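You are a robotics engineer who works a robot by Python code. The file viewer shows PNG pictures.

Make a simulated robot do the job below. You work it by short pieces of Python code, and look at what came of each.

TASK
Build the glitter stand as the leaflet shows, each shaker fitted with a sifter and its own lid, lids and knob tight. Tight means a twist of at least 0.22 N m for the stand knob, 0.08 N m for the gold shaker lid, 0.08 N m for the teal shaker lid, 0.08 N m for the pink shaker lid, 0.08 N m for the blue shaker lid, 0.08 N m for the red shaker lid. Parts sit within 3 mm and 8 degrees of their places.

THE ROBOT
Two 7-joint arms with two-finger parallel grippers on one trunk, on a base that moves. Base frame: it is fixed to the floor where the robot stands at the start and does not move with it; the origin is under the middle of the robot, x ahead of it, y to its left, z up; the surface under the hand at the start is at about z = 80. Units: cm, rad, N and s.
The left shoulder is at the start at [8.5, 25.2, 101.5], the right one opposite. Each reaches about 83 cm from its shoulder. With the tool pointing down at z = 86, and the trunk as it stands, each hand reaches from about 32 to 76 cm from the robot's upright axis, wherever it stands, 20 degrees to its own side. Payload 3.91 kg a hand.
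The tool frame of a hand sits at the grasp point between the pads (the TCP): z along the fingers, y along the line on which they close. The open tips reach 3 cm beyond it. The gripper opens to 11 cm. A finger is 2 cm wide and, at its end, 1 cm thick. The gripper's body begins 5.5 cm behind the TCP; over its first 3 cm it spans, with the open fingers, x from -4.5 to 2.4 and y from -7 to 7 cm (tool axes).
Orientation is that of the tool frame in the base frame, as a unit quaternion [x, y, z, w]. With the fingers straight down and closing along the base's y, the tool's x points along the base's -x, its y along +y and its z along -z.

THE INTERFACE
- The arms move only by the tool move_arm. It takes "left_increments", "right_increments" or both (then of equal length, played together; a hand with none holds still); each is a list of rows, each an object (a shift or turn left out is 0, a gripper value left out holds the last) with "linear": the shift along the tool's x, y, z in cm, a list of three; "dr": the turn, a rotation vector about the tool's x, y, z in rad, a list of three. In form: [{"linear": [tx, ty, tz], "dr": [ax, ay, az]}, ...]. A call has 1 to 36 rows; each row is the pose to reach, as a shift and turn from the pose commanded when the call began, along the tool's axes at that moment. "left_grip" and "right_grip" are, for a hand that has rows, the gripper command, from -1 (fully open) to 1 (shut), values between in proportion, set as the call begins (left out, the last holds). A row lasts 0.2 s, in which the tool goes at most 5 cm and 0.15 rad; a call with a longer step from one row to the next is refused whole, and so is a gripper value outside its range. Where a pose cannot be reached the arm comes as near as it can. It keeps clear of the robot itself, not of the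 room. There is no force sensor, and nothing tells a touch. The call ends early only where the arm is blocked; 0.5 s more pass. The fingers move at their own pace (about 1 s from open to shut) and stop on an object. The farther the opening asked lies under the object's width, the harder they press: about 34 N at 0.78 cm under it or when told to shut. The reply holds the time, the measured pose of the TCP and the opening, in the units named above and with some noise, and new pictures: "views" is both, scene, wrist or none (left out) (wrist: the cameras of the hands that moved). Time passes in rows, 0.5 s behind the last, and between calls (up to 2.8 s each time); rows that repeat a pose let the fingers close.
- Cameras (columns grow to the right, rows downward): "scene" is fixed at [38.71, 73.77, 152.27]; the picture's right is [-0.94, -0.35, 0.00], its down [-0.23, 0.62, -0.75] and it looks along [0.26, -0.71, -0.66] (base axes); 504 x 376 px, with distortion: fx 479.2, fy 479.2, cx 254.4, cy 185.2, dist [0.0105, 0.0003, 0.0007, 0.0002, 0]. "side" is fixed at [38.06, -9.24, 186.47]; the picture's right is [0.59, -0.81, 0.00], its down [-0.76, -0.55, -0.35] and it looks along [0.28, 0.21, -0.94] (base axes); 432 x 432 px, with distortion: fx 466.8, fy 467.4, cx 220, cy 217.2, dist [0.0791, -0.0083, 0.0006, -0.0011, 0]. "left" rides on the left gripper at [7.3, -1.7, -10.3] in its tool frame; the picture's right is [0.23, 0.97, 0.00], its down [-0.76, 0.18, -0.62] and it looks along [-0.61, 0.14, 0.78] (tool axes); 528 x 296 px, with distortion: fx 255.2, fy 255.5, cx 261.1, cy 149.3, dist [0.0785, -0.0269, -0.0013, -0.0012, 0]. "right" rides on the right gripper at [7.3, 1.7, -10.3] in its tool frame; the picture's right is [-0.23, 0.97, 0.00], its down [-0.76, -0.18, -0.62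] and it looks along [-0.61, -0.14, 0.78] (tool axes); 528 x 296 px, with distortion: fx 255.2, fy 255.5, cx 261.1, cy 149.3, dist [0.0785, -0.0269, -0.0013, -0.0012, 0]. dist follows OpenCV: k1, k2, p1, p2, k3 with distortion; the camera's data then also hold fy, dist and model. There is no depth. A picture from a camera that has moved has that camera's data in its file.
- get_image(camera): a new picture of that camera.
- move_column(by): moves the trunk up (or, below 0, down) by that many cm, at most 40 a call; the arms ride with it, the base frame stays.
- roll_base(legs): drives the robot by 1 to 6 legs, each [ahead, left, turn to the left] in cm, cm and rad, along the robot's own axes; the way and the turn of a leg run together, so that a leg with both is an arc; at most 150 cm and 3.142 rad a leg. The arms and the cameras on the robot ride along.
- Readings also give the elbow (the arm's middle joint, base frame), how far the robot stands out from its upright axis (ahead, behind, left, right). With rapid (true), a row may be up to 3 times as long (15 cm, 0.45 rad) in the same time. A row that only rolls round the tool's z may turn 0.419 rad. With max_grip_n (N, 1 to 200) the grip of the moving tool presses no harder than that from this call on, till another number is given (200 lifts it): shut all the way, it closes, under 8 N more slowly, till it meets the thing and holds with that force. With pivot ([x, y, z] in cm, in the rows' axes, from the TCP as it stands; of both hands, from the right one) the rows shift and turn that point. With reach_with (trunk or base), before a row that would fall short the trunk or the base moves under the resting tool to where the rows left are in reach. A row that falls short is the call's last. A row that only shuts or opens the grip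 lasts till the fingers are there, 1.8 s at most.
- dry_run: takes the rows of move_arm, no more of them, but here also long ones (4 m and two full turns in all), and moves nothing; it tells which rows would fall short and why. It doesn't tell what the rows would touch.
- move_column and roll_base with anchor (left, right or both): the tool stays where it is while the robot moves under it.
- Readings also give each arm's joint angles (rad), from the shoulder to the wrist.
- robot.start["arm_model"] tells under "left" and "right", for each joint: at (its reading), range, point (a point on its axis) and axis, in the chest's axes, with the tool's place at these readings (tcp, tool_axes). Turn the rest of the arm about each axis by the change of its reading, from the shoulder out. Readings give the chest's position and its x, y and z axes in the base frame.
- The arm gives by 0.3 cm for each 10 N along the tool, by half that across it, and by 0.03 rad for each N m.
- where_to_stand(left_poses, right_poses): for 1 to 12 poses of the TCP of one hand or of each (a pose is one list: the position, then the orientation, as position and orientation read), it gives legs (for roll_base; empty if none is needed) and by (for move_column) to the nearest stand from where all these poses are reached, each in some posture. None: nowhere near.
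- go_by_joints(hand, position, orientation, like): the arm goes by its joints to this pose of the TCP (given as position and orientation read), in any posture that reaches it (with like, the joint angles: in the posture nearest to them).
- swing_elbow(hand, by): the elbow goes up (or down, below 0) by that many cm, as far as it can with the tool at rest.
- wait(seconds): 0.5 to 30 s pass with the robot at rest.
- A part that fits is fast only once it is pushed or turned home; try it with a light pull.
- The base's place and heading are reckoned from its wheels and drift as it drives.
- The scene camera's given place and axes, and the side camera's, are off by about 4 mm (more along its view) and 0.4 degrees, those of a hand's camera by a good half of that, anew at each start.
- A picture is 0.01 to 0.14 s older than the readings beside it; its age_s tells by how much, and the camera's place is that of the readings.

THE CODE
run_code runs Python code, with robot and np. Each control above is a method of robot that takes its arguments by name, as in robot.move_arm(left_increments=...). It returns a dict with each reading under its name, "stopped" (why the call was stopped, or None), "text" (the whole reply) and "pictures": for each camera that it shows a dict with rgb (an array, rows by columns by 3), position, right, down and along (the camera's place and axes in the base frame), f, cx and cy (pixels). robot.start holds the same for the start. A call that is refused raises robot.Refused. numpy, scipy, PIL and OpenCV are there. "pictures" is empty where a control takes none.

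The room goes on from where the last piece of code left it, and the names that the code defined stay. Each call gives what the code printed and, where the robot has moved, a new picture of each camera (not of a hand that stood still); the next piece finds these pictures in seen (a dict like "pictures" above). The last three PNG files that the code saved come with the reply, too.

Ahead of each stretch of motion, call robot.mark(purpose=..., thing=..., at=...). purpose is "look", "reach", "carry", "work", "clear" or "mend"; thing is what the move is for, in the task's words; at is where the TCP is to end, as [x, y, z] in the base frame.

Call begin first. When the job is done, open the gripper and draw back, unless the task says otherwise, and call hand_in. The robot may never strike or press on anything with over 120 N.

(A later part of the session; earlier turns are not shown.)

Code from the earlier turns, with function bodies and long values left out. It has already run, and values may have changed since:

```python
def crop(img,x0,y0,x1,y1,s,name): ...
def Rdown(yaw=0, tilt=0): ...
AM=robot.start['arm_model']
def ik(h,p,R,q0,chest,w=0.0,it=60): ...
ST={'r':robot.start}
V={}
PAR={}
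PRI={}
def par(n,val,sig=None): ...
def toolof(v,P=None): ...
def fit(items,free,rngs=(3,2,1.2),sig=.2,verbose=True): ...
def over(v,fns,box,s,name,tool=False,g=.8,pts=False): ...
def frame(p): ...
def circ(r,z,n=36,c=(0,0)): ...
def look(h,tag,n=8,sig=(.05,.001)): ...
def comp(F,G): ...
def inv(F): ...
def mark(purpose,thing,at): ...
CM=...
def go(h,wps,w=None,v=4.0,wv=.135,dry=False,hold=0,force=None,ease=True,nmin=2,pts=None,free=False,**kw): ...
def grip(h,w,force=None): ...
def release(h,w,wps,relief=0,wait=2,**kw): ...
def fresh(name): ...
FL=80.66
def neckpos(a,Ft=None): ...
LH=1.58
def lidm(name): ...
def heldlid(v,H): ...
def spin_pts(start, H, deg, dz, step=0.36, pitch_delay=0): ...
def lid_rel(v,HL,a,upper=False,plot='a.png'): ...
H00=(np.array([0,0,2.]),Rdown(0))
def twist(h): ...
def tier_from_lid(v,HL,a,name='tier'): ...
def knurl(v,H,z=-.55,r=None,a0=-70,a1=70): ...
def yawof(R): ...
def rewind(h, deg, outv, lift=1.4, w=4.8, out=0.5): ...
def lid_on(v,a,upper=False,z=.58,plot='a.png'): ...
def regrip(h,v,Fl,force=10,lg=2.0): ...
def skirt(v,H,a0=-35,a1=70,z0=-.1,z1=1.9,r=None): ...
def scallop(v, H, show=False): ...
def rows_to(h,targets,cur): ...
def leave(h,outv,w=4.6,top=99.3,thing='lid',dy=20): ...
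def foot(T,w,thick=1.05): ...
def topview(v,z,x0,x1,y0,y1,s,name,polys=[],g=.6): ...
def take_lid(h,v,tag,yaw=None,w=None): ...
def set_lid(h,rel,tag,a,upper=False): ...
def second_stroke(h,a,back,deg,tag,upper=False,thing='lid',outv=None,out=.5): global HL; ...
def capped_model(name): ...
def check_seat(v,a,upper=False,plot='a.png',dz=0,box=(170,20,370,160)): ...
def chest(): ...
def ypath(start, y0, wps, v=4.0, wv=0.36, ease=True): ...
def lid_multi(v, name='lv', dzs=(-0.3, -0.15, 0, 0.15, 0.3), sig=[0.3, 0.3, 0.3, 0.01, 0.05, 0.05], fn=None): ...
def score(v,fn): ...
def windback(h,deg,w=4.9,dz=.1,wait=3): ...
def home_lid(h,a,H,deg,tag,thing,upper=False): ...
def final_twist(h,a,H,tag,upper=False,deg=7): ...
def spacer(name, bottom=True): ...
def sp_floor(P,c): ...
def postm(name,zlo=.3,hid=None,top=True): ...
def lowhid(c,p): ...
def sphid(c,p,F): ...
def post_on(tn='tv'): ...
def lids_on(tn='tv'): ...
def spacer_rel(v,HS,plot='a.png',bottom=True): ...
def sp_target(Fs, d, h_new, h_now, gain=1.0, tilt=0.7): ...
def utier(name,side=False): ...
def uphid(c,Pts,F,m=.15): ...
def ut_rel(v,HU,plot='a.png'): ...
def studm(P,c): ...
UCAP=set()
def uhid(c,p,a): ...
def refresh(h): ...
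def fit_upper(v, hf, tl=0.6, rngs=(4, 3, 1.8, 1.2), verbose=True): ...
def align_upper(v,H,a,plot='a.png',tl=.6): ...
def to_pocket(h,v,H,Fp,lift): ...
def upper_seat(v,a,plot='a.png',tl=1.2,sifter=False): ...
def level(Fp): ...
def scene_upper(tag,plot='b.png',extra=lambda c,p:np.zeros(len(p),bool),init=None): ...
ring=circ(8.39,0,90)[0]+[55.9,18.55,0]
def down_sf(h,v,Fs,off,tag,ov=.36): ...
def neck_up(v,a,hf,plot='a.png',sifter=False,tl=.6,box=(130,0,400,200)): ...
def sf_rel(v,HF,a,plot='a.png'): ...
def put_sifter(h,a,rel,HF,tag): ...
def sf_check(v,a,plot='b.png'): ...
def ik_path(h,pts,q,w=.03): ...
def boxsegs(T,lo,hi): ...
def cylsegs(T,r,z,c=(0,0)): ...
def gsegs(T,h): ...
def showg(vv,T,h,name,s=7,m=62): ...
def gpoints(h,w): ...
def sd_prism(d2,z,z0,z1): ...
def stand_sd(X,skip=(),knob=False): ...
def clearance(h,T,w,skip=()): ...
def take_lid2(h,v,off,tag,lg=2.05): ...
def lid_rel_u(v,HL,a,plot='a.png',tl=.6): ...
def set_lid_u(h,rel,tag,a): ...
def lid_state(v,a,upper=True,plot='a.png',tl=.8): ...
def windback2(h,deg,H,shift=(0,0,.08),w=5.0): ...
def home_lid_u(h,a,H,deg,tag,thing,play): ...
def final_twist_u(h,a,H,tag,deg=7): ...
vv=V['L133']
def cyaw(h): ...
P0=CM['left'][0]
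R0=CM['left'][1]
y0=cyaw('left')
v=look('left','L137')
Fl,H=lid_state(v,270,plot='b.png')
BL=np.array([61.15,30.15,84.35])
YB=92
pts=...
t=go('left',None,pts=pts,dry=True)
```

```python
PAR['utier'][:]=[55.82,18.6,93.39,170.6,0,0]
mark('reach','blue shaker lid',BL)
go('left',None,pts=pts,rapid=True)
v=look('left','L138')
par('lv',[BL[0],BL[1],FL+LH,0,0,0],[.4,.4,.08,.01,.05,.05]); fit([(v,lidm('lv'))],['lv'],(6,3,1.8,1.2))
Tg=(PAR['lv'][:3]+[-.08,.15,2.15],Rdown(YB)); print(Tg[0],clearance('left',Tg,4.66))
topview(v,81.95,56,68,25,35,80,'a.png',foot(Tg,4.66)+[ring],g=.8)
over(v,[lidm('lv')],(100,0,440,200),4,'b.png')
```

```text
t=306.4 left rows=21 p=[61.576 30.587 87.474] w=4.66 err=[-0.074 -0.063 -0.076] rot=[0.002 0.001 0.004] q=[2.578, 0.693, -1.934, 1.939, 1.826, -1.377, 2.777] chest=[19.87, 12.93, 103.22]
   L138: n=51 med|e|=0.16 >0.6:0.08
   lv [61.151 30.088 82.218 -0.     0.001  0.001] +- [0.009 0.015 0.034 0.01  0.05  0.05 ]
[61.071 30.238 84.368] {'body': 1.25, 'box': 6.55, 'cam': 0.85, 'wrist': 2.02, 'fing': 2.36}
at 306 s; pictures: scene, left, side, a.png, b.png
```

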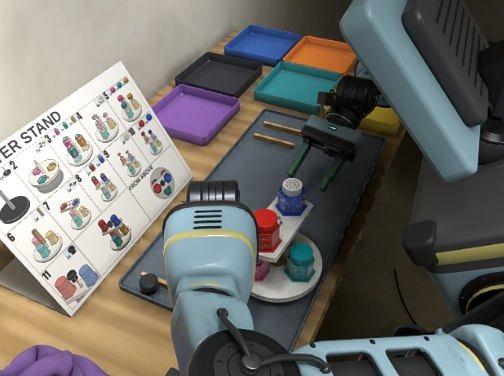

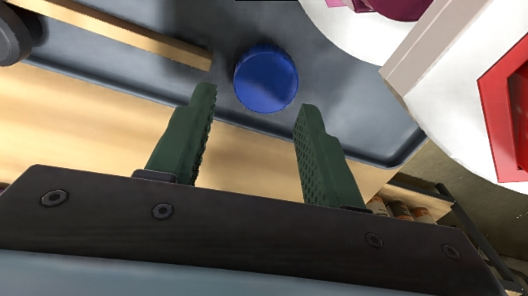

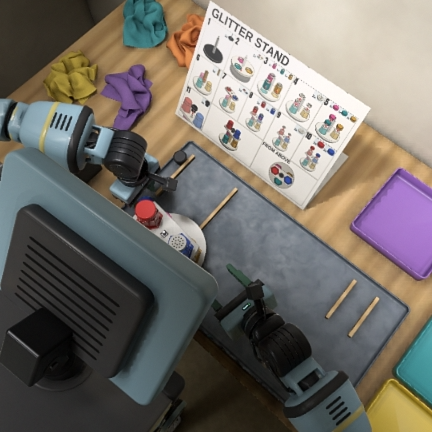

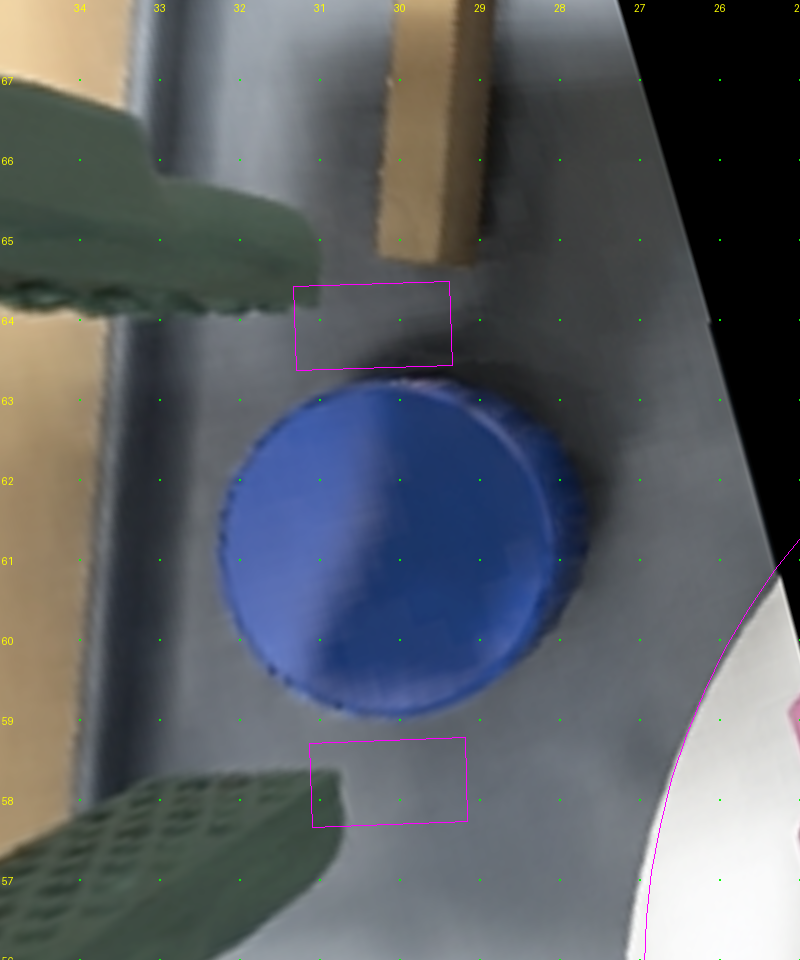

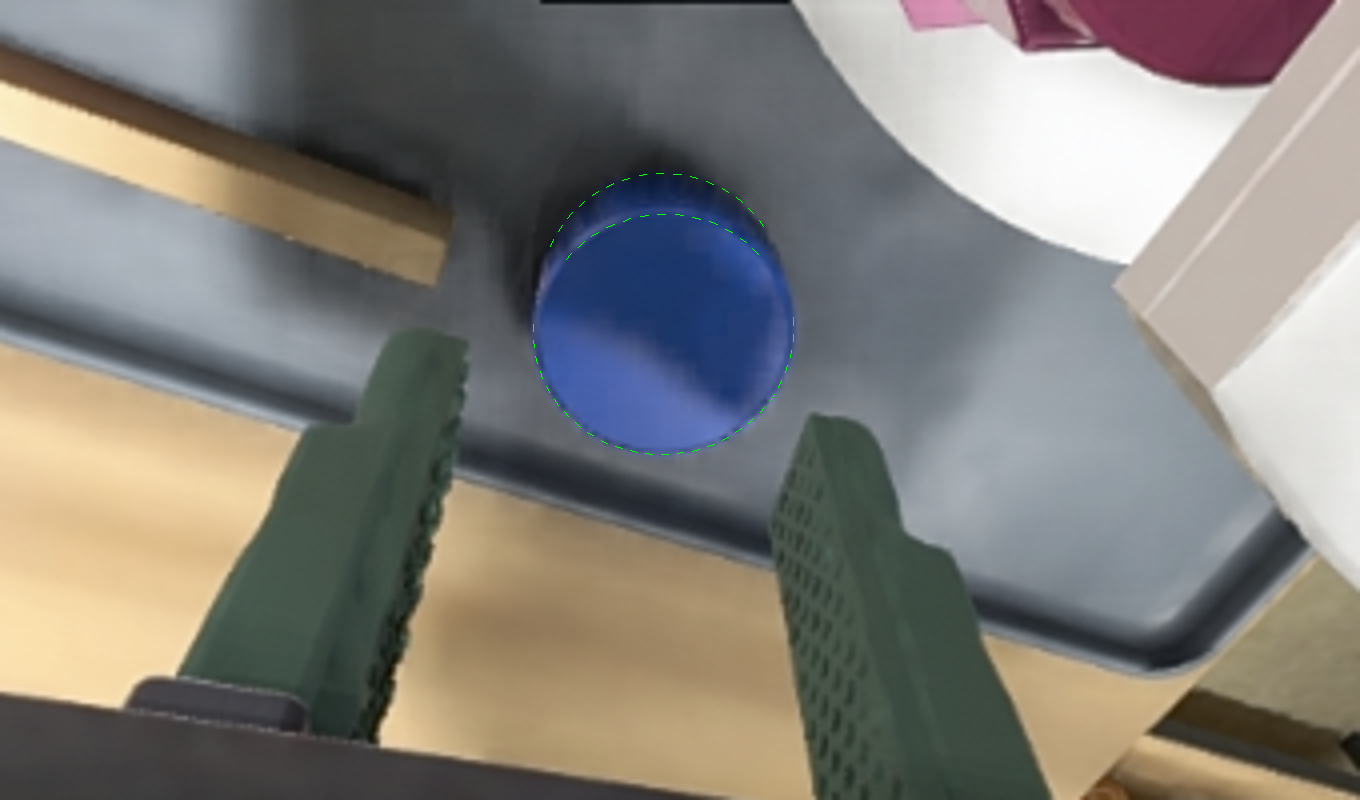

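```python
import inspect
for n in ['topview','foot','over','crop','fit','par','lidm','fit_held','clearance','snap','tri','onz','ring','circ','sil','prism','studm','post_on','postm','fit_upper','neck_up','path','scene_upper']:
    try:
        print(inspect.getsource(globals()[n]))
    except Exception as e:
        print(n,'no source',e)
print(CM['left'][0],cyaw('left'),toolof(v)[0],PAR['lv'])
crop(v,(0,0,528,296),2,'a.png') if False else None
```

```text
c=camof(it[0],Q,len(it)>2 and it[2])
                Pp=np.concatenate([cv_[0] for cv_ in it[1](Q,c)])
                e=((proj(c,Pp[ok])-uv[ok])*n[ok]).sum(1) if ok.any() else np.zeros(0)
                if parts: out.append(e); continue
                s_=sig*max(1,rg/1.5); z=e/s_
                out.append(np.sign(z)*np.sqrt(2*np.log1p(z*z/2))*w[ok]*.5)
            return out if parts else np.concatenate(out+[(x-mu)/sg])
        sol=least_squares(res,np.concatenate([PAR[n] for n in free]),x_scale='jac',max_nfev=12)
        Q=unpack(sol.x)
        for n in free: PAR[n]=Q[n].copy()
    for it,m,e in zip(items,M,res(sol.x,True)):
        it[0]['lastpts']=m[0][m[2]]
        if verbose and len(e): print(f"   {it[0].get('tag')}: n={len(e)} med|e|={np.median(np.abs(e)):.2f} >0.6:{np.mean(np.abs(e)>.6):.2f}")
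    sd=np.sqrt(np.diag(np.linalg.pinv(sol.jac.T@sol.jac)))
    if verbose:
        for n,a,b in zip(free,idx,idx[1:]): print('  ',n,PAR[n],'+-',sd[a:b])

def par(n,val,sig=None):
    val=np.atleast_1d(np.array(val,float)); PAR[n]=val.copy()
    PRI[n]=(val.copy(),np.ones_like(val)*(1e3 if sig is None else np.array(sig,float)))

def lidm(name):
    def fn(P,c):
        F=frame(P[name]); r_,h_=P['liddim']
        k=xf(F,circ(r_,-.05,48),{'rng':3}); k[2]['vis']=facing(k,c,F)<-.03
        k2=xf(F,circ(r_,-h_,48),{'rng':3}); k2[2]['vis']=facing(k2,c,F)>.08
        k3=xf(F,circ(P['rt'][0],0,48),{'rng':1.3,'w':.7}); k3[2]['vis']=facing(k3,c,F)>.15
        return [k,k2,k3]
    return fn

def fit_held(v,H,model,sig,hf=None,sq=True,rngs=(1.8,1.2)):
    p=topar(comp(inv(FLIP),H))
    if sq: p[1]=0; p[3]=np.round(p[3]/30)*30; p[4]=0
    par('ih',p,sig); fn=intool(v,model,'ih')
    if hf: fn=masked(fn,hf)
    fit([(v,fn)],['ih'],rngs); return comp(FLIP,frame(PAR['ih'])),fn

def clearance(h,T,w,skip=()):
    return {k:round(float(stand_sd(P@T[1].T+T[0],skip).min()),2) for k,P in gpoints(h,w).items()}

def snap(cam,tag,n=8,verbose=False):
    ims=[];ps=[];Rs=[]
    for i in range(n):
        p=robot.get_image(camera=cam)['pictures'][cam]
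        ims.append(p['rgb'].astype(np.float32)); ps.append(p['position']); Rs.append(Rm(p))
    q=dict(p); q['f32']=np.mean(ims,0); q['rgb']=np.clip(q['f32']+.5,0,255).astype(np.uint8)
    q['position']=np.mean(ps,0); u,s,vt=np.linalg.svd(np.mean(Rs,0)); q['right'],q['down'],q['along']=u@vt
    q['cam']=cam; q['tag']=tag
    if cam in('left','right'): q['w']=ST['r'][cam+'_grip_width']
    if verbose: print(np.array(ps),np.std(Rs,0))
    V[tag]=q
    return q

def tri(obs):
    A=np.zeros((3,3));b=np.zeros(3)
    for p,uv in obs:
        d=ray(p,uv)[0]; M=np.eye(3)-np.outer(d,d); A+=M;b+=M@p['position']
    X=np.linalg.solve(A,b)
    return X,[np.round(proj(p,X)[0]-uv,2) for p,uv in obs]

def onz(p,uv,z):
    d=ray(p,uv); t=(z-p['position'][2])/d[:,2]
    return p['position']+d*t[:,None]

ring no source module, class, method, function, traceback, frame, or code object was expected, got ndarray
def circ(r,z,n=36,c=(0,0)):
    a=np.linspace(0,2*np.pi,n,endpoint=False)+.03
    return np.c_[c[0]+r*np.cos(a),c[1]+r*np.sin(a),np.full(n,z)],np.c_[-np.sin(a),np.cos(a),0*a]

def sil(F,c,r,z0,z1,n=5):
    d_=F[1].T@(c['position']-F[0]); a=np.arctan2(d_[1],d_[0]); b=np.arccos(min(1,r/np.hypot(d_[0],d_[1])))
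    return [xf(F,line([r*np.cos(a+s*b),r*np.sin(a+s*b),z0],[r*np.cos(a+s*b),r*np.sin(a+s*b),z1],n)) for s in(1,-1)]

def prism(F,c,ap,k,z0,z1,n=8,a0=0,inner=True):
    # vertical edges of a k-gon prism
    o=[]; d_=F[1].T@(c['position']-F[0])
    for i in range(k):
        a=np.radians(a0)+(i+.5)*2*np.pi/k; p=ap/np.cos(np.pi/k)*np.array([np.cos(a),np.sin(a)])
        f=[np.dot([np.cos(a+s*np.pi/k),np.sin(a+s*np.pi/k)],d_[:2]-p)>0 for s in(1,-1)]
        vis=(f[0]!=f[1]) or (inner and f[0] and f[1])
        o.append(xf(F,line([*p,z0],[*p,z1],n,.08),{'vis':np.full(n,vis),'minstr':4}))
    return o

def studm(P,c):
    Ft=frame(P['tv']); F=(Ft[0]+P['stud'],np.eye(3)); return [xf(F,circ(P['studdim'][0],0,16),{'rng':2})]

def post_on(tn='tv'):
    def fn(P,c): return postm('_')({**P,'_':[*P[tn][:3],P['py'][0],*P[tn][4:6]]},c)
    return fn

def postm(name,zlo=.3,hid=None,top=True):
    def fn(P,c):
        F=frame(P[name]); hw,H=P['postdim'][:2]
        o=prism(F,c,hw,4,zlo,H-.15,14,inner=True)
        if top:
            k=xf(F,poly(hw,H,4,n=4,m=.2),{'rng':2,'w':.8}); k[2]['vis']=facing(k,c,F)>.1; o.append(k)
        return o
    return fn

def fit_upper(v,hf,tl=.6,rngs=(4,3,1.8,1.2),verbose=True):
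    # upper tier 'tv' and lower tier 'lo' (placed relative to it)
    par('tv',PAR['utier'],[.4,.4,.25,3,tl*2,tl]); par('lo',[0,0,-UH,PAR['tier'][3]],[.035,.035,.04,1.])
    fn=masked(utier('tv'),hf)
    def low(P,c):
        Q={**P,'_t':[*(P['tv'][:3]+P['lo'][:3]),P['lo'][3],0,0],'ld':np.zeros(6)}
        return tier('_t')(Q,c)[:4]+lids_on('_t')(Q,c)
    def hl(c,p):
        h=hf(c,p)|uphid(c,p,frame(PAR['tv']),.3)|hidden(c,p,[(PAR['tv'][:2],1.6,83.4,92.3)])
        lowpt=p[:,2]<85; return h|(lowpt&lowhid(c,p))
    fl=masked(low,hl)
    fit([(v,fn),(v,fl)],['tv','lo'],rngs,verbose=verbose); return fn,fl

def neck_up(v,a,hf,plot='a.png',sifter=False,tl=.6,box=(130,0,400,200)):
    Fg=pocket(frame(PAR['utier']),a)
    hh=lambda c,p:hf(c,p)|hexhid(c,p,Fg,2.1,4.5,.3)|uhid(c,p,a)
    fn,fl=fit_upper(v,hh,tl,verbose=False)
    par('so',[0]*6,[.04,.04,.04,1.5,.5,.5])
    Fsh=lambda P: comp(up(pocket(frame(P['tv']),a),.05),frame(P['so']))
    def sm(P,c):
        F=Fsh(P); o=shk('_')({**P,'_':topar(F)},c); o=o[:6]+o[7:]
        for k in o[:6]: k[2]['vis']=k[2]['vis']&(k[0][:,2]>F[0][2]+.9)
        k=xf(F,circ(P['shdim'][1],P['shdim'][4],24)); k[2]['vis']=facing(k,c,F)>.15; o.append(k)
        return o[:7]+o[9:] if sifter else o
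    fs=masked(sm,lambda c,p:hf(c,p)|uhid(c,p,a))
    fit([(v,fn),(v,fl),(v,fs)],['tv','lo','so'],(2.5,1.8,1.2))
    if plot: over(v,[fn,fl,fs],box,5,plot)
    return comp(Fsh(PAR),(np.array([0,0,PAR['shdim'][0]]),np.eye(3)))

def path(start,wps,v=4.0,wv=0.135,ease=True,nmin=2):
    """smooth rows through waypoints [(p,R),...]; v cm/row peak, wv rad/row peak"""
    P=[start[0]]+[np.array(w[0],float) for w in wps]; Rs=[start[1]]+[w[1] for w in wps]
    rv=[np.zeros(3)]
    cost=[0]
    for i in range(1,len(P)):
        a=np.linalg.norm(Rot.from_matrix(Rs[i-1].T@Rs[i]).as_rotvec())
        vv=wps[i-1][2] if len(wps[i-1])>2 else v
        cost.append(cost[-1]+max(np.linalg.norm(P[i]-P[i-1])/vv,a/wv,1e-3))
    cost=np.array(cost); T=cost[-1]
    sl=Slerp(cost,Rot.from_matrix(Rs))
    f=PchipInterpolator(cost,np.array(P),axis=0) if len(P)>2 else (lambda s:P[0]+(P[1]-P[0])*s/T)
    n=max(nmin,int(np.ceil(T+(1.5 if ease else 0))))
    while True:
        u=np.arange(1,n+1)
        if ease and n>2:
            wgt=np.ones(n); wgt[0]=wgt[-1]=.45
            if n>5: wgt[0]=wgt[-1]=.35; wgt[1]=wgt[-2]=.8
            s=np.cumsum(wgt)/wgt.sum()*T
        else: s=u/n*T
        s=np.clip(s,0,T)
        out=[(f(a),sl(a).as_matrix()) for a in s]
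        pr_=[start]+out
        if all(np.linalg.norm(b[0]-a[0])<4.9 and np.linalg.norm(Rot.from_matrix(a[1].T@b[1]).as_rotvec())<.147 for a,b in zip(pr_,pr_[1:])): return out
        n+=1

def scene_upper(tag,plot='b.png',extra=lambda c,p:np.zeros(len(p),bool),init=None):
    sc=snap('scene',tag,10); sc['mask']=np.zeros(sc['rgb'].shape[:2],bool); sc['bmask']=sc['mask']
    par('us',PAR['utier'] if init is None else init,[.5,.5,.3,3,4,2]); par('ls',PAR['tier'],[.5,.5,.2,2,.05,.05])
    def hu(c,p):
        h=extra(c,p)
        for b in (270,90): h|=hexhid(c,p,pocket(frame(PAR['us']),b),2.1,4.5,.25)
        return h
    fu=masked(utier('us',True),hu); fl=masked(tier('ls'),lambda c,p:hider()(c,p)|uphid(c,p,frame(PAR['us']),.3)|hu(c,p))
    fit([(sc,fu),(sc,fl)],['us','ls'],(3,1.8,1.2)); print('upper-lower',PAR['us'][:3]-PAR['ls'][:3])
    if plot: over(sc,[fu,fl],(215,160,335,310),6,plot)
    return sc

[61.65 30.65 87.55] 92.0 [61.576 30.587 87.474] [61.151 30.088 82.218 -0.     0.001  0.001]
at 306 s; pictures: none, as the robot has not moved
```

```python
T=(PAR['lv'][:3]+[-.08,.15,2.12],CM['left'][1])
print(foot(T,4.66))
from PIL import Image
Image.fromarray(v['rgb']).resize((1056,592),Image.LANCZOS).save('a.png')
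```

```text
[array([[58.709, 31.126, 81.338],
       [58.777, 29.187, 81.338],
       [57.727, 29.151, 81.338],
       [57.66 , 31.089, 81.338],
       [58.709, 31.126, 81.338]]), array([[63.366, 31.289, 81.338],
       [63.434, 29.35 , 81.338],
       [64.483, 29.387, 81.338],
       [64.415, 31.325, 81.338],
       [63.366, 31.289, 81.338]])]
at 306 s; pictures: a.png
```

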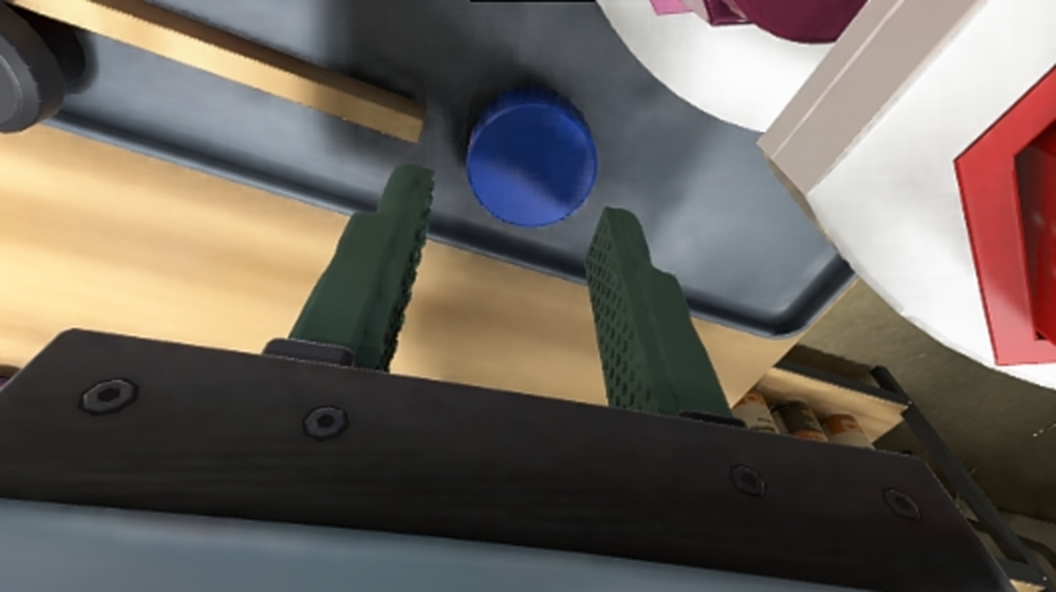

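```python
h='left'
T=PAR['lv'][:3]+np.array([-.08,.15,2.12]); G=(CM[h][0]+T-toolof(v)[0],CM[h][1])
mark('reach','blue shaker lid',G[0])
go(h,[(G[0]+[0,0,1.25],G[1],.9)])
v=look(h,'L139'); fresh('lv'); PRI['lv'][1][:3]=[.3,.3,.1]
fit([(v,lidm('lv'))],['lv'],(3,1.8,1.2)); H=comp(inv(toolof(v)),frame(PAR['lv'])); print(' in tool',H[0],toolof(v)[0],v['w'])
Tt=toolof(v)
topview(v,81.95,56,68,26,34,60,'a.png',foot((Tt[0],Tt[1]),v['w']))
over(v,[lidm('lv')],(130,0,400,200),5,'b.png')
```

```text
t=307.5 left rows=4 p=[61.165 30.213 85.717] w=4.66 err=[ 0.02  -0.088  0.052] rot=[0.002 0.001 0.004] q=[2.546, 0.688, -1.946, 1.967, 1.787, -1.346, 2.81] chest=[19.87, 12.93, 103.22]
   L139: n=50 med|e|=0.15 >0.6:0.08
   lv [61.321 30.105 82.281 -0.    -0.     0.001] +- [0.007 0.016 0.029 0.01  0.05  0.05 ]
 in tool [ 0.12  -0.154  3.436] [61.165 30.213 85.717] 4.66
at 308 s; pictures: scene, left, side, a.png, b.png
```

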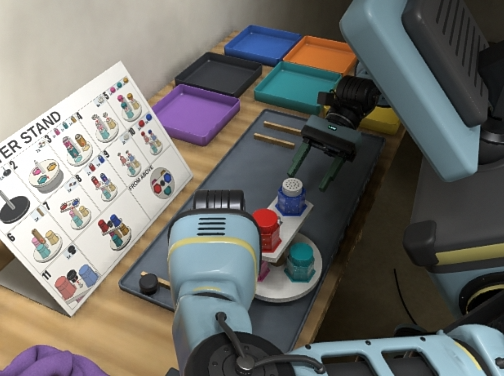

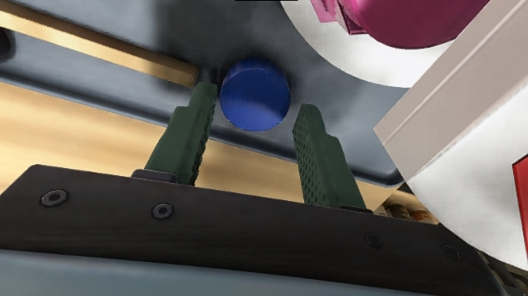

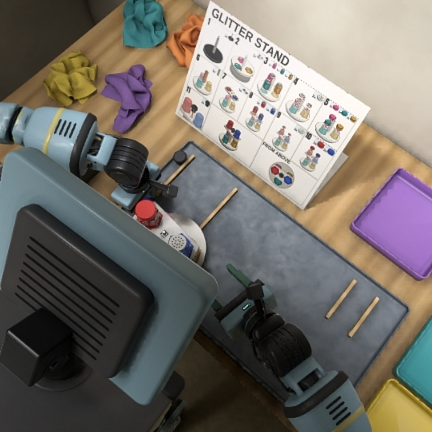

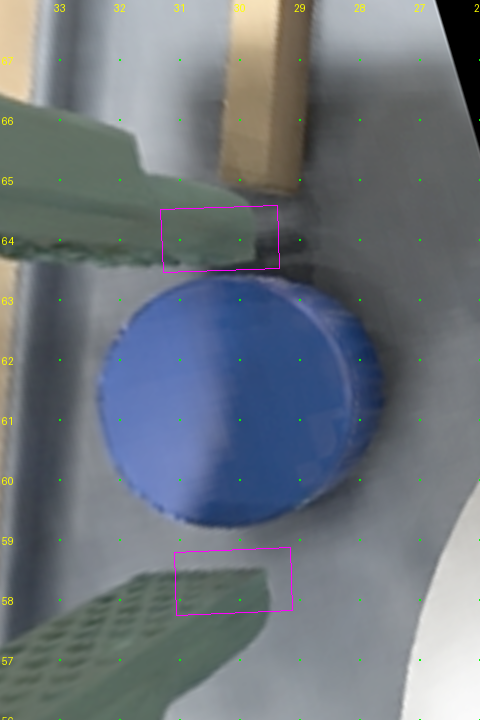

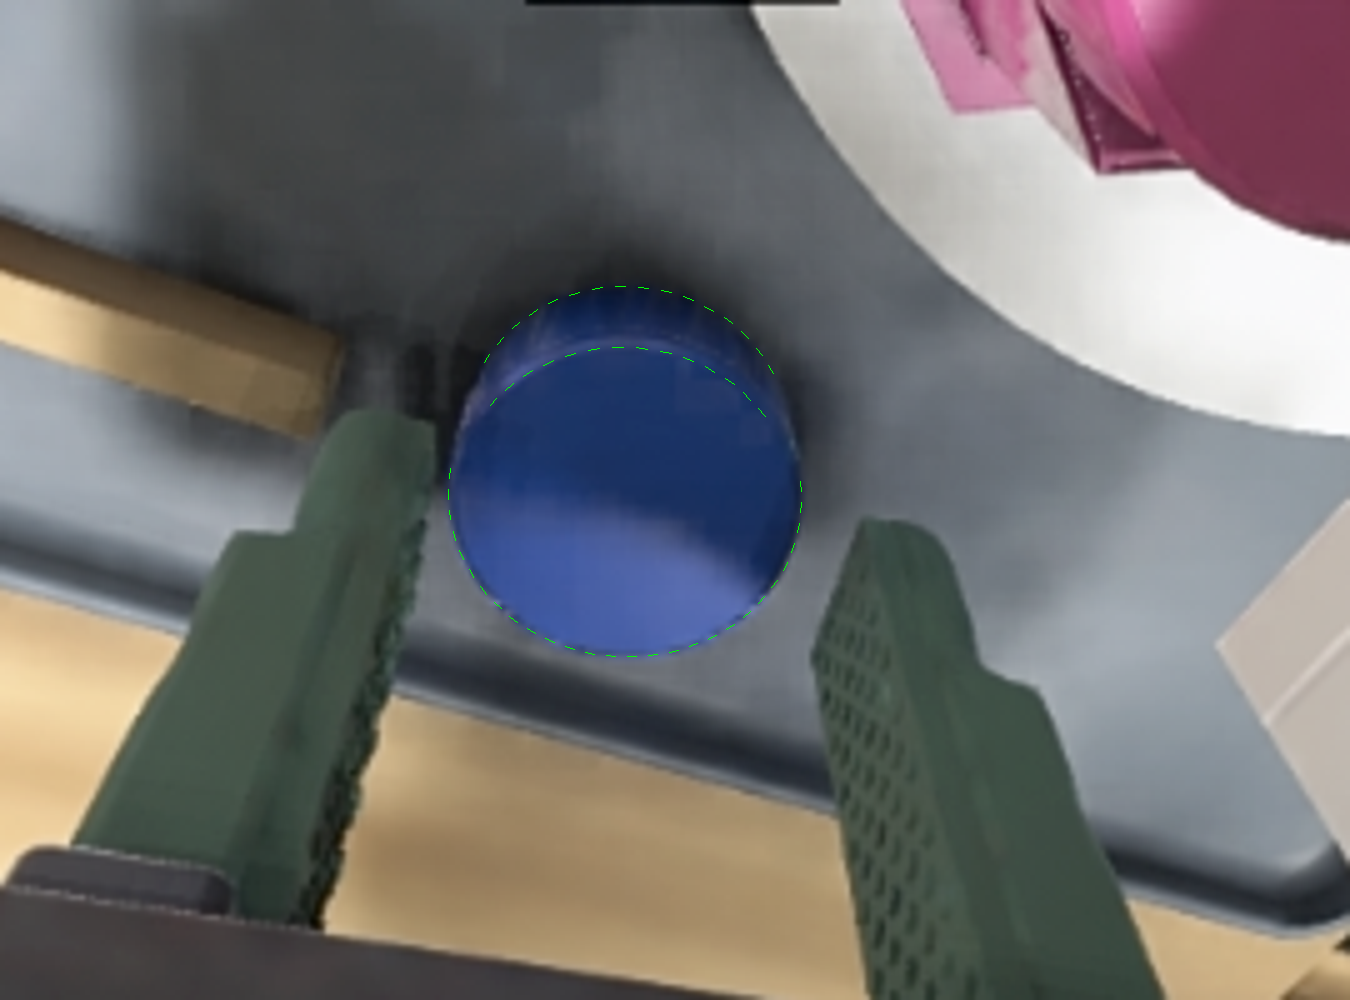

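```python
G=(CM[h][0]+np.array([.06,-.04,-1.3]),CM[h][1])
go(h,[G+(.6,)])
v=look(h,'L140'); fresh('lv'); PRI['lv'][1][:3]=[.3,.3,.1]
fit([(v,lidm('lv'))],['lv'],(3,1.8,1.2)); H=comp(inv(toolof(v)),frame(PAR['lv'])); print(' in tool',H[0],toolof(v)[0],v['w'])
over(v,[lidm('lv')],(130,0,400,200),5,'b.png')
```

```text
t=308.6 left rows=4 p=[61.172 30.214 84.431] w=4.66 err=[-0.034 -0.047  0.066] rot=[ 0.002 -0.     0.003] q=[2.536, 0.679, -1.974, 1.962, 1.77, -1.314, 2.81] chest=[19.88, 12.93, 103.18]
   L140: n=48 med|e|=0.15 >0.6:0.08
   lv [61.167 30.132 82.3    0.     0.001  0.002] +- [0.008 0.016 0.027 0.01  0.05  0.05 ]
 in tool [0.085 0.009 2.131] [61.172 30.214 84.431] 4.66
at 309 s; pictures: scene, left, side, b.png
```

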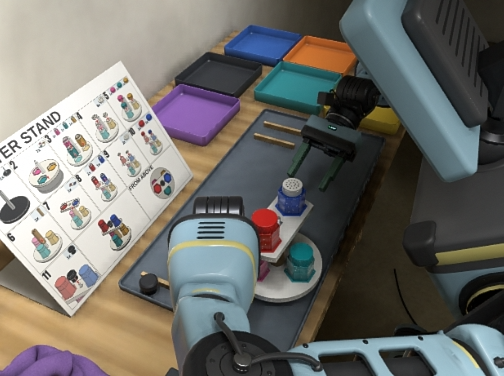

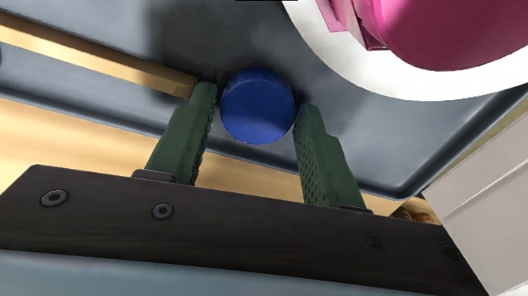

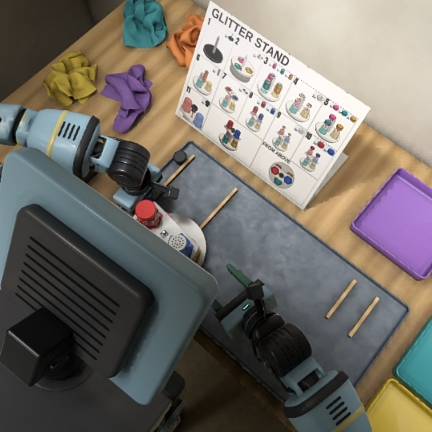

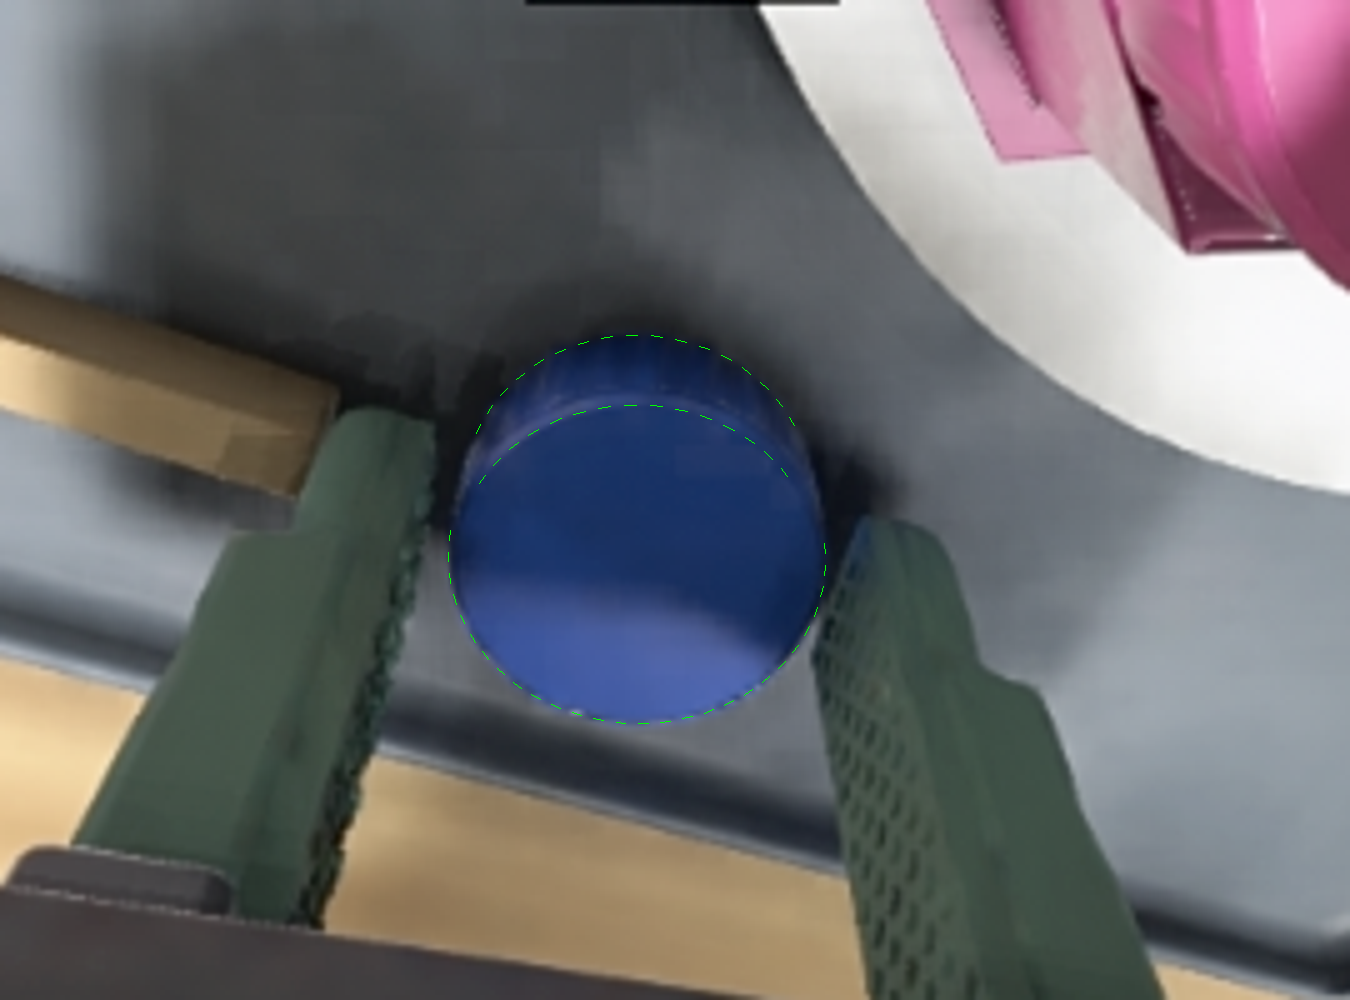

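```python
grip('left',0,10)
v=look(h,'L141'); HL,f=heldlid(v,H); over(v,[f],(130,0,400,200),5,'a.png')
N=neckpos(90,frame(PAR['utier'])); print(N)
N=N[0] if isinstance(N,tuple) else N
Y0=80
R=Rdown(Y0); Th=(N+[0,0,2.45]-R@HL[0],R); print(Th[0])
P0=CM[h][0]
wps=[(P0+[0.05,0.1,2.5],92,1.6),(P0+[.7,.7,10],92),(np.array([61.2,29.3,102.3]),90),(np.array([58.3,21.5,104.6]),85),(Th[0]+[0.1,0.4,1.0],Y0,3.),(Th[0],Y0,1.)]
pts=ypath(CM[h],92,wps,v=4.,wv=.135)
for p in pts: print(p[0],round(yawof(p[1])) ,clearance(h,p,4.1))
go(h,None,pts=pts,dry=True)
```

```text
t=309.6 left rows=1 p=[61.194 30.222 84.436] w=4.03 err=[-0.012 -0.039  0.072] rot=[ 0.001 -0.     0.004] q=[2.536, 0.681, -1.974, 1.962, 1.77, -1.314, 2.81] chest=[19.88, 12.93, 103.18]
   L141: n=42 med|e|=0.18 >0.6:0.07
   ih [-0.09  -0.    -2.145  0.    -0.001  0.108] +- [0.017 0.008 0.029 0.01  0.05  0.307]
 lid in tool [ 0.09  -0.     2.145] [-0.002  0.    -1.   ]
[55.037 13.871 98.22 ]
[ 55.052  13.959 102.815]
[61.209 30.267 84.659] 92 {'body': 1.27, 'box': 6.61, 'cam': 1.02, 'wrist': 2.29, 'fing': 2.48}
[61.235 30.321 85.979] 92 {'body': 1.33, 'box': 6.67, 'cam': 1.88, 'wrist': 2.65, 'fing': 2.54}
[61.424 30.531 88.747] 92 {'body': 1.76, 'box': 7.07, 'cam': 2.53, 'wrist': 3.02, 'fing': 3.24}
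[61.867 30.927 93.152] 92 {'body': 2.79, 'box': 8.23, 'cam': 4.63, 'wrist': 5.97, 'fing': 3.72}
[61.796 30.707 97.516] 92 {'body': 4.98, 'box': 9.93, 'cam': 8.27, 'wrist': 9.75, 'fing': 3.79}
[ 61.37   29.708 101.563] 90 {'body': 8.41, 'box': 12.05, 'cam': 11.98, 'wrist': 13.4, 'fing': 3.44}
[ 60.522  27.48  103.386] 89 {'body': 10.03, 'box': 12.5, 'cam': 13.66, 'wrist': 15.03, 'fing': 1.99}
[ 58.973  23.237 104.456] 86 {'body': 11.1, 'box': 12.6, 'cam': 14.63, 'wrist': 16.1, 'fing': 2.6}
[ 57.542  19.72  104.557] 84 {'body': 11.2, 'box': 12.7, 'cam': 14.7, 'wrist': 16.2, 'fing': 2.75}
[ 56.039  16.398 104.286] 81 {'body': 10.93, 'box': 12.43, 'cam': 14.48, 'wrist': 15.93, 'fing': 2.43}
[ 55.167  14.41  103.85 ] 80 {'body': 10.49, 'box': 12.02, 'cam': 14.37, 'wrist': 15.52, 'fing': 1.99}
[ 55.065  14.013 103.203] 80 {'body': 9.84, 'box': 11.35, 'cam': 13.84, 'wrist': 14.91, 'fing': 1.34}
[ 55.052  13.959 102.815] 80 {'body': 9.46, 'box': 10.96, 'cam': 13.48, 'wrist': 14.53, 'fing': 0.96}
13 rows: every row is in reach
at 310 s; pictures: scene, left, side, a.png
```

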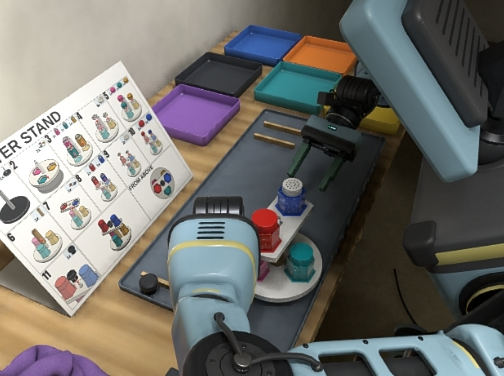

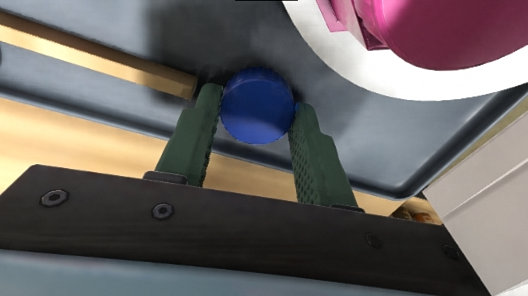

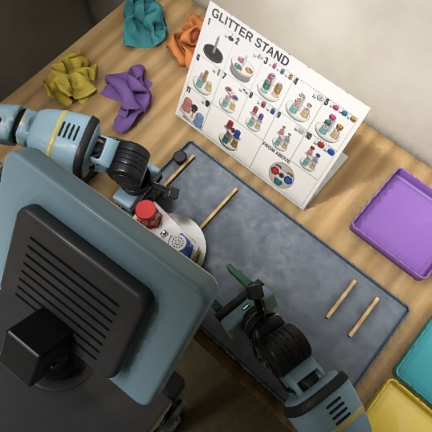

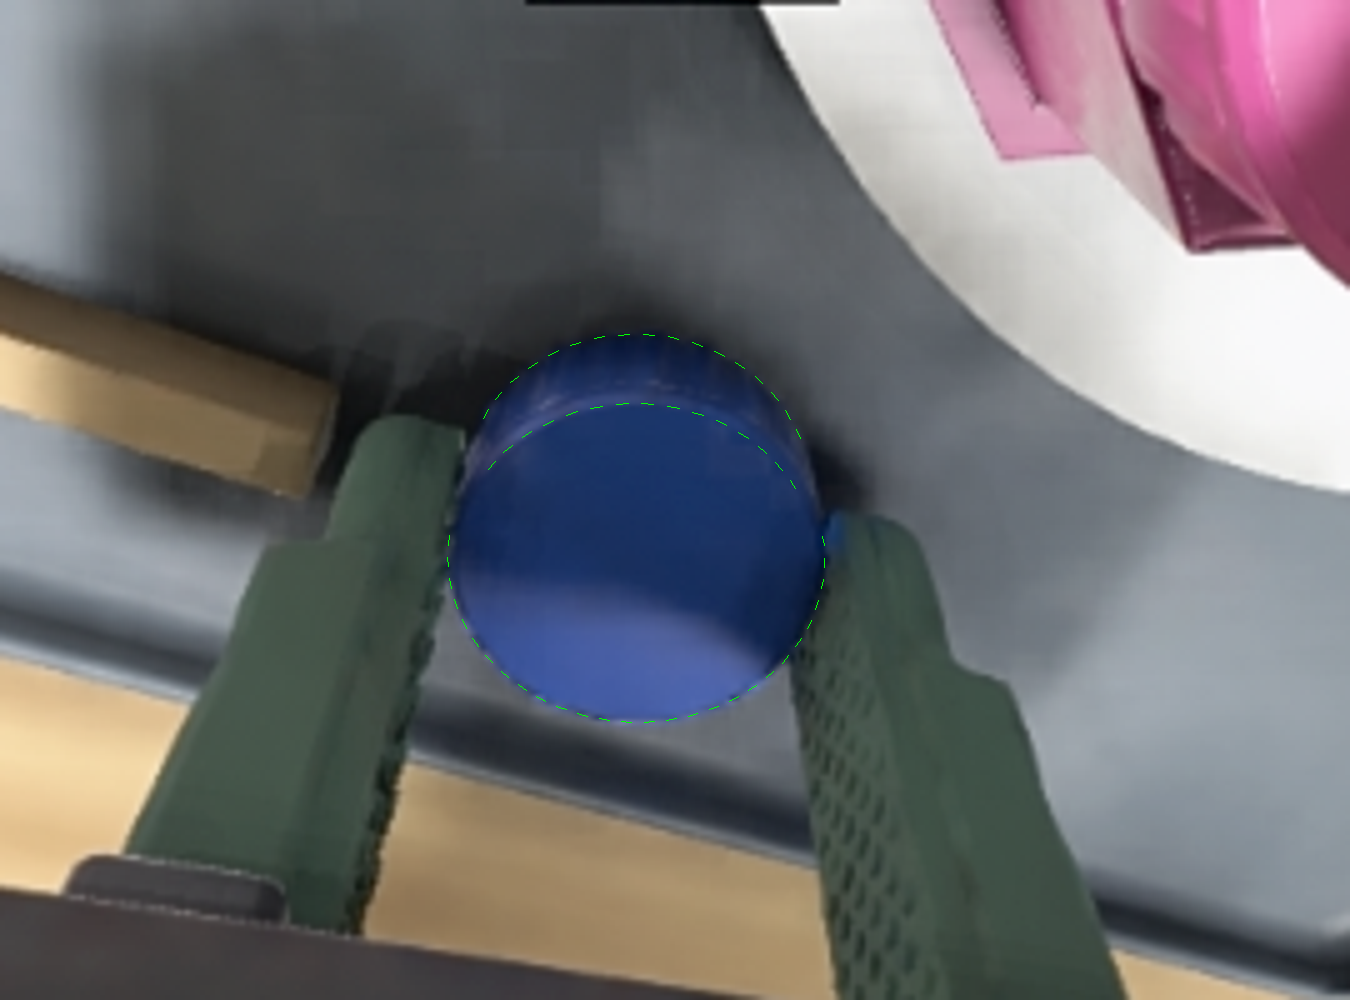

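```python
q=np.array(ST['r']['left_joint_angles']) if 'left_joint_angles' in ST['r'] else None
print([k for k in ST['r'].keys()])
print(AM['left']['range'])
```

```text
['stopped', 'text', 'time_s', 'left_position', 'left_orientation', 'left_grip_width', 'left_joint angles', 'left_elbow', 'right_position', 'right_orientation', 'right_grip_width', 'right_joint angles', 'right_elbow', "left joints allow a turn about the tool's z of", 'trunk travel left (down, up)', 'robot x, y, heading', 'stands out', 'chest position', 'chest axes', 'pictures']
[[-1.15192, 2.96706], [-0.40143, 2.56563], [-2.56563, 2.56563], [0.03491, 2.51327], [-2.86234, 2.86234], [-2.00713, 2.00713], [-3.00197, 3.00197]]
at 310 s; pictures: none, as the robot has not moved
```

```python
q=np.array(ST['r']['left_joint angles']); ch=chest()
for p in pts:
    q,ep,er,el=ik('left',p[0],p[1],q,ch); print(np.round(q,2),round(ep,2),el)
print(ST['r']["left joints allow a turn about the tool's z of"])
```

```text
[ 2.54  0.69 -1.97  1.97  1.77 -1.32  2.81] 0.0 [ 47.657  57.08  110.783]
[ 2.56  0.69 -1.96  1.97  1.8  -1.34  2.8 ] 0.0 [ 47.39   57.171 111.358]
[ 2.61  0.7  -1.93  1.95  1.85 -1.39  2.77] 0.0 [ 46.833  57.322 112.506]
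[ 2.67  0.7  -1.89  1.9   1.93 -1.47  2.73] 0.0 [ 46.028  57.35  114.226]
[ 2.73  0.68 -1.85  1.85  2.   -1.55  2.7 ] 0.0 [ 45.436  56.887 115.993]
[ 2.79  0.65 -1.8   1.79  2.07 -1.62  2.68] 0.0 [ 45.149  55.829 117.753]
[ 2.81  0.59 -1.77  1.77  2.11 -1.63  2.69] 0.0 [ 45.489  54.226 118.921]
[ 2.82  0.49 -1.74  1.75  2.16 -1.62  2.73] 0.0 [ 46.352  51.229 120.217]
[ 2.83  0.41 -1.71  1.75  2.18 -1.6   2.76] 0.0 [ 47.033  48.635 120.946]
[ 2.83  0.33 -1.69  1.74  2.19 -1.57  2.79] 0.0 [ 47.595  46.04  121.437]
[ 2.82  0.28 -1.68  1.73  2.2  -1.55  2.81] 0.0 [ 47.925  44.398 121.591]
[ 2.82  0.27 -1.69  1.74  2.19 -1.54  2.82] 0.0 [ 48.122  44.088 121.42 ]
[ 2.81  0.27 -1.69  1.75  2.18 -1.53  2.82] 0.0 [ 48.221  44.066 121.292]
[5.76, -0.175]
at 310 s; pictures: none, as the robot has not moved
```

```python
Y0=82
R=Rdown(Y0); Th=(N+[0,0,2.45]-R@HL[0],R)
wps=[(P0+[0.05,0.1,2.5],92,1.6),(P0+[.7,.7,10],92),(np.array([61.4,29.5,102.5]),90),(np.array([58.4,21.5,104.7]),86),(Th[0]+[0.1,0.4,1.0],Y0,3.),(Th[0],Y0,1.)]
pts=ypath(CM[h],92,wps,v=4.,wv=.135)
mark('carry','blue shaker lid',Th[0]-[0,0,1.66])
go(h,None,pts=pts)
v=look(h,'L142'); rel,HL=lid_rel_u(v,HL,90)
```

```text
t=312.6 left rows=13 p=[ 54.988  14.011 102.69 ] w=4.03 err=[-0.061  0.051 -0.125] rot=[ 0.     0.002 -0.   ] q=[2.768, 0.267, -1.641, 1.738, 2.149, -1.571, 2.882] chest=[19.87, 12.92, 103.19]
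   L142: n=47 med|e|=0.17 >0.6:0.06
   ih [-0.077  0.003 -2.183 -0.    -0.     0.191] +- [0.014 0.008 0.026 0.01  0.05  0.256]
 lid in tool [0.077 0.003 2.183] [-0.003  0.    -1.   ]
   L142: n=29 med|e|=0.09 >0.6:0.03
   L142: n=35 med|e|=0.11 >0.6:0.09
   L142: n=28 med|e|=0.12 >0.6:0.14
   tv [ 55.855  18.531  93.361 170.205  -0.493   0.018] +- [0.011 0.015 0.035 0.129 0.332 0.38 ]
   lo [ -0.009  -0.017 -10.006 169.098] +- [0.015 0.02  0.034 0.172]
   so [-0.006  0.006 -0.003  1.471 -0.123 -0.03 ] +- [0.022 0.028 0.039 0.466 0.39  0.377]
rel [-0.077  0.107  2.277] neck tilt [-0.366  0.027]
at 313 s; pictures: scene, left, side, a.png
```

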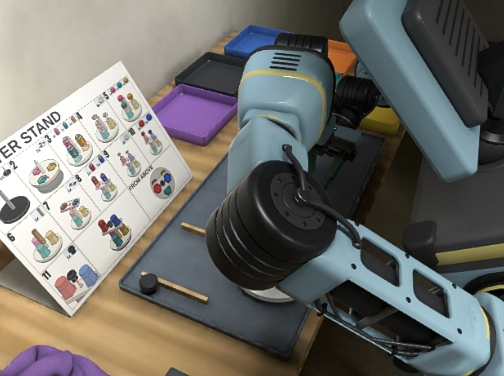

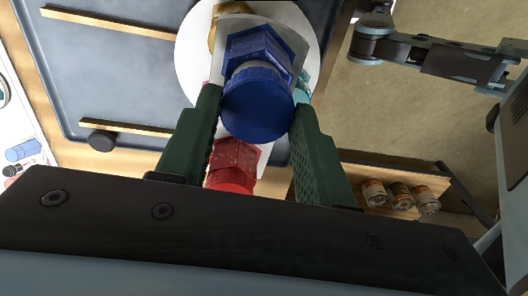

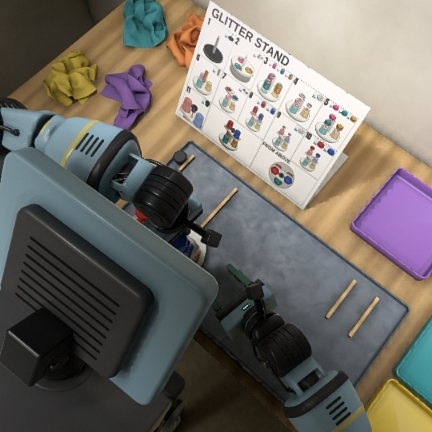

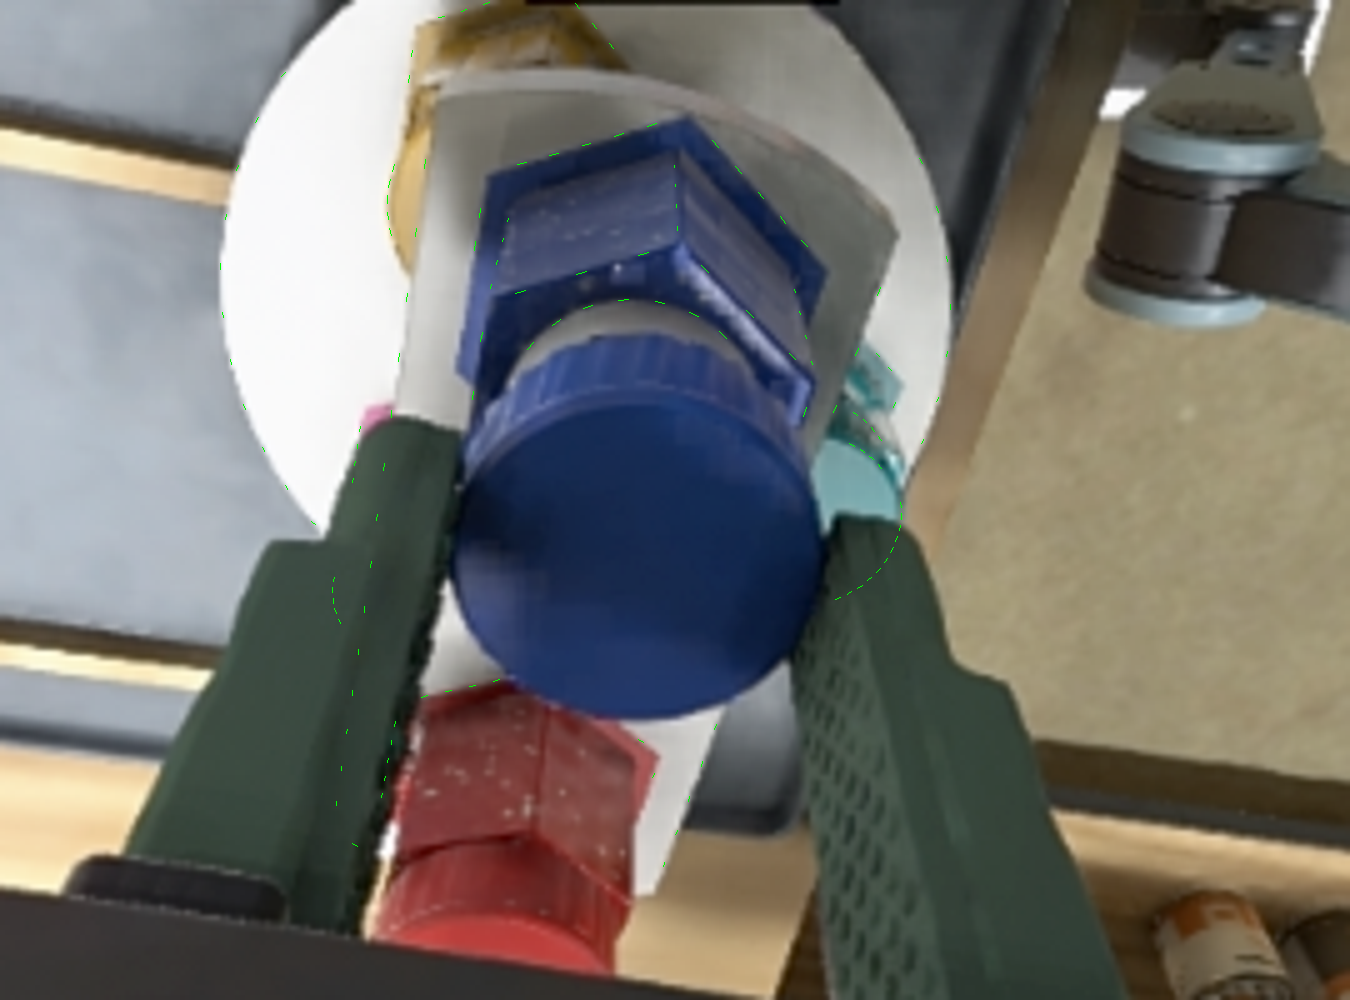

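```python
rel,HL=set_lid_u('left',rel,'L143',90)
```

```text
t=314.1 left rows=5 p=[ 55.009  13.873 101.214] w=4.03 err=[-0.102 -0.001 -0.114] rot=[0.001 0.003 0.   ] q=[2.745, 0.267, -1.655, 1.759, 2.126, -1.545, 2.894] chest=[19.88, 12.93, 103.19]
   L143: n=47 med|e|=0.09 >0.6:0.09
   ih [-0.083  0.001 -2.168  0.    -0.001  0.112] +- [0.014 0.007 0.024 0.01  0.05  0.248]
 lid in tool [0.083 0.001 2.168] [-0.002  0.    -1.   ]
   L143: n=36 med|e|=0.05 >0.6:0.03
   L143: n=36 med|e|=0.13 >0.6:0.06
   L143: n=20 med|e|=0.13 >0.6:0.20
   tv [ 55.754  18.491  93.353 170.294  -0.177   0.036] +- [0.009 0.015 0.029 0.104 0.28  0.409]
   lo [ -0.012  -0.011 -10.001 169.225] +- [0.013 0.018 0.032 0.177]
   so [-0.027 -0.006 -0.006  1.396 -0.019 -0.213] +- [0.021 0.027 0.039 0.475 0.393 0.395]
rel [-0.007  0.016  0.854] neck tilt [-0.123  0.243]
at 314 s; pictures: scene, left, side, a.png
```

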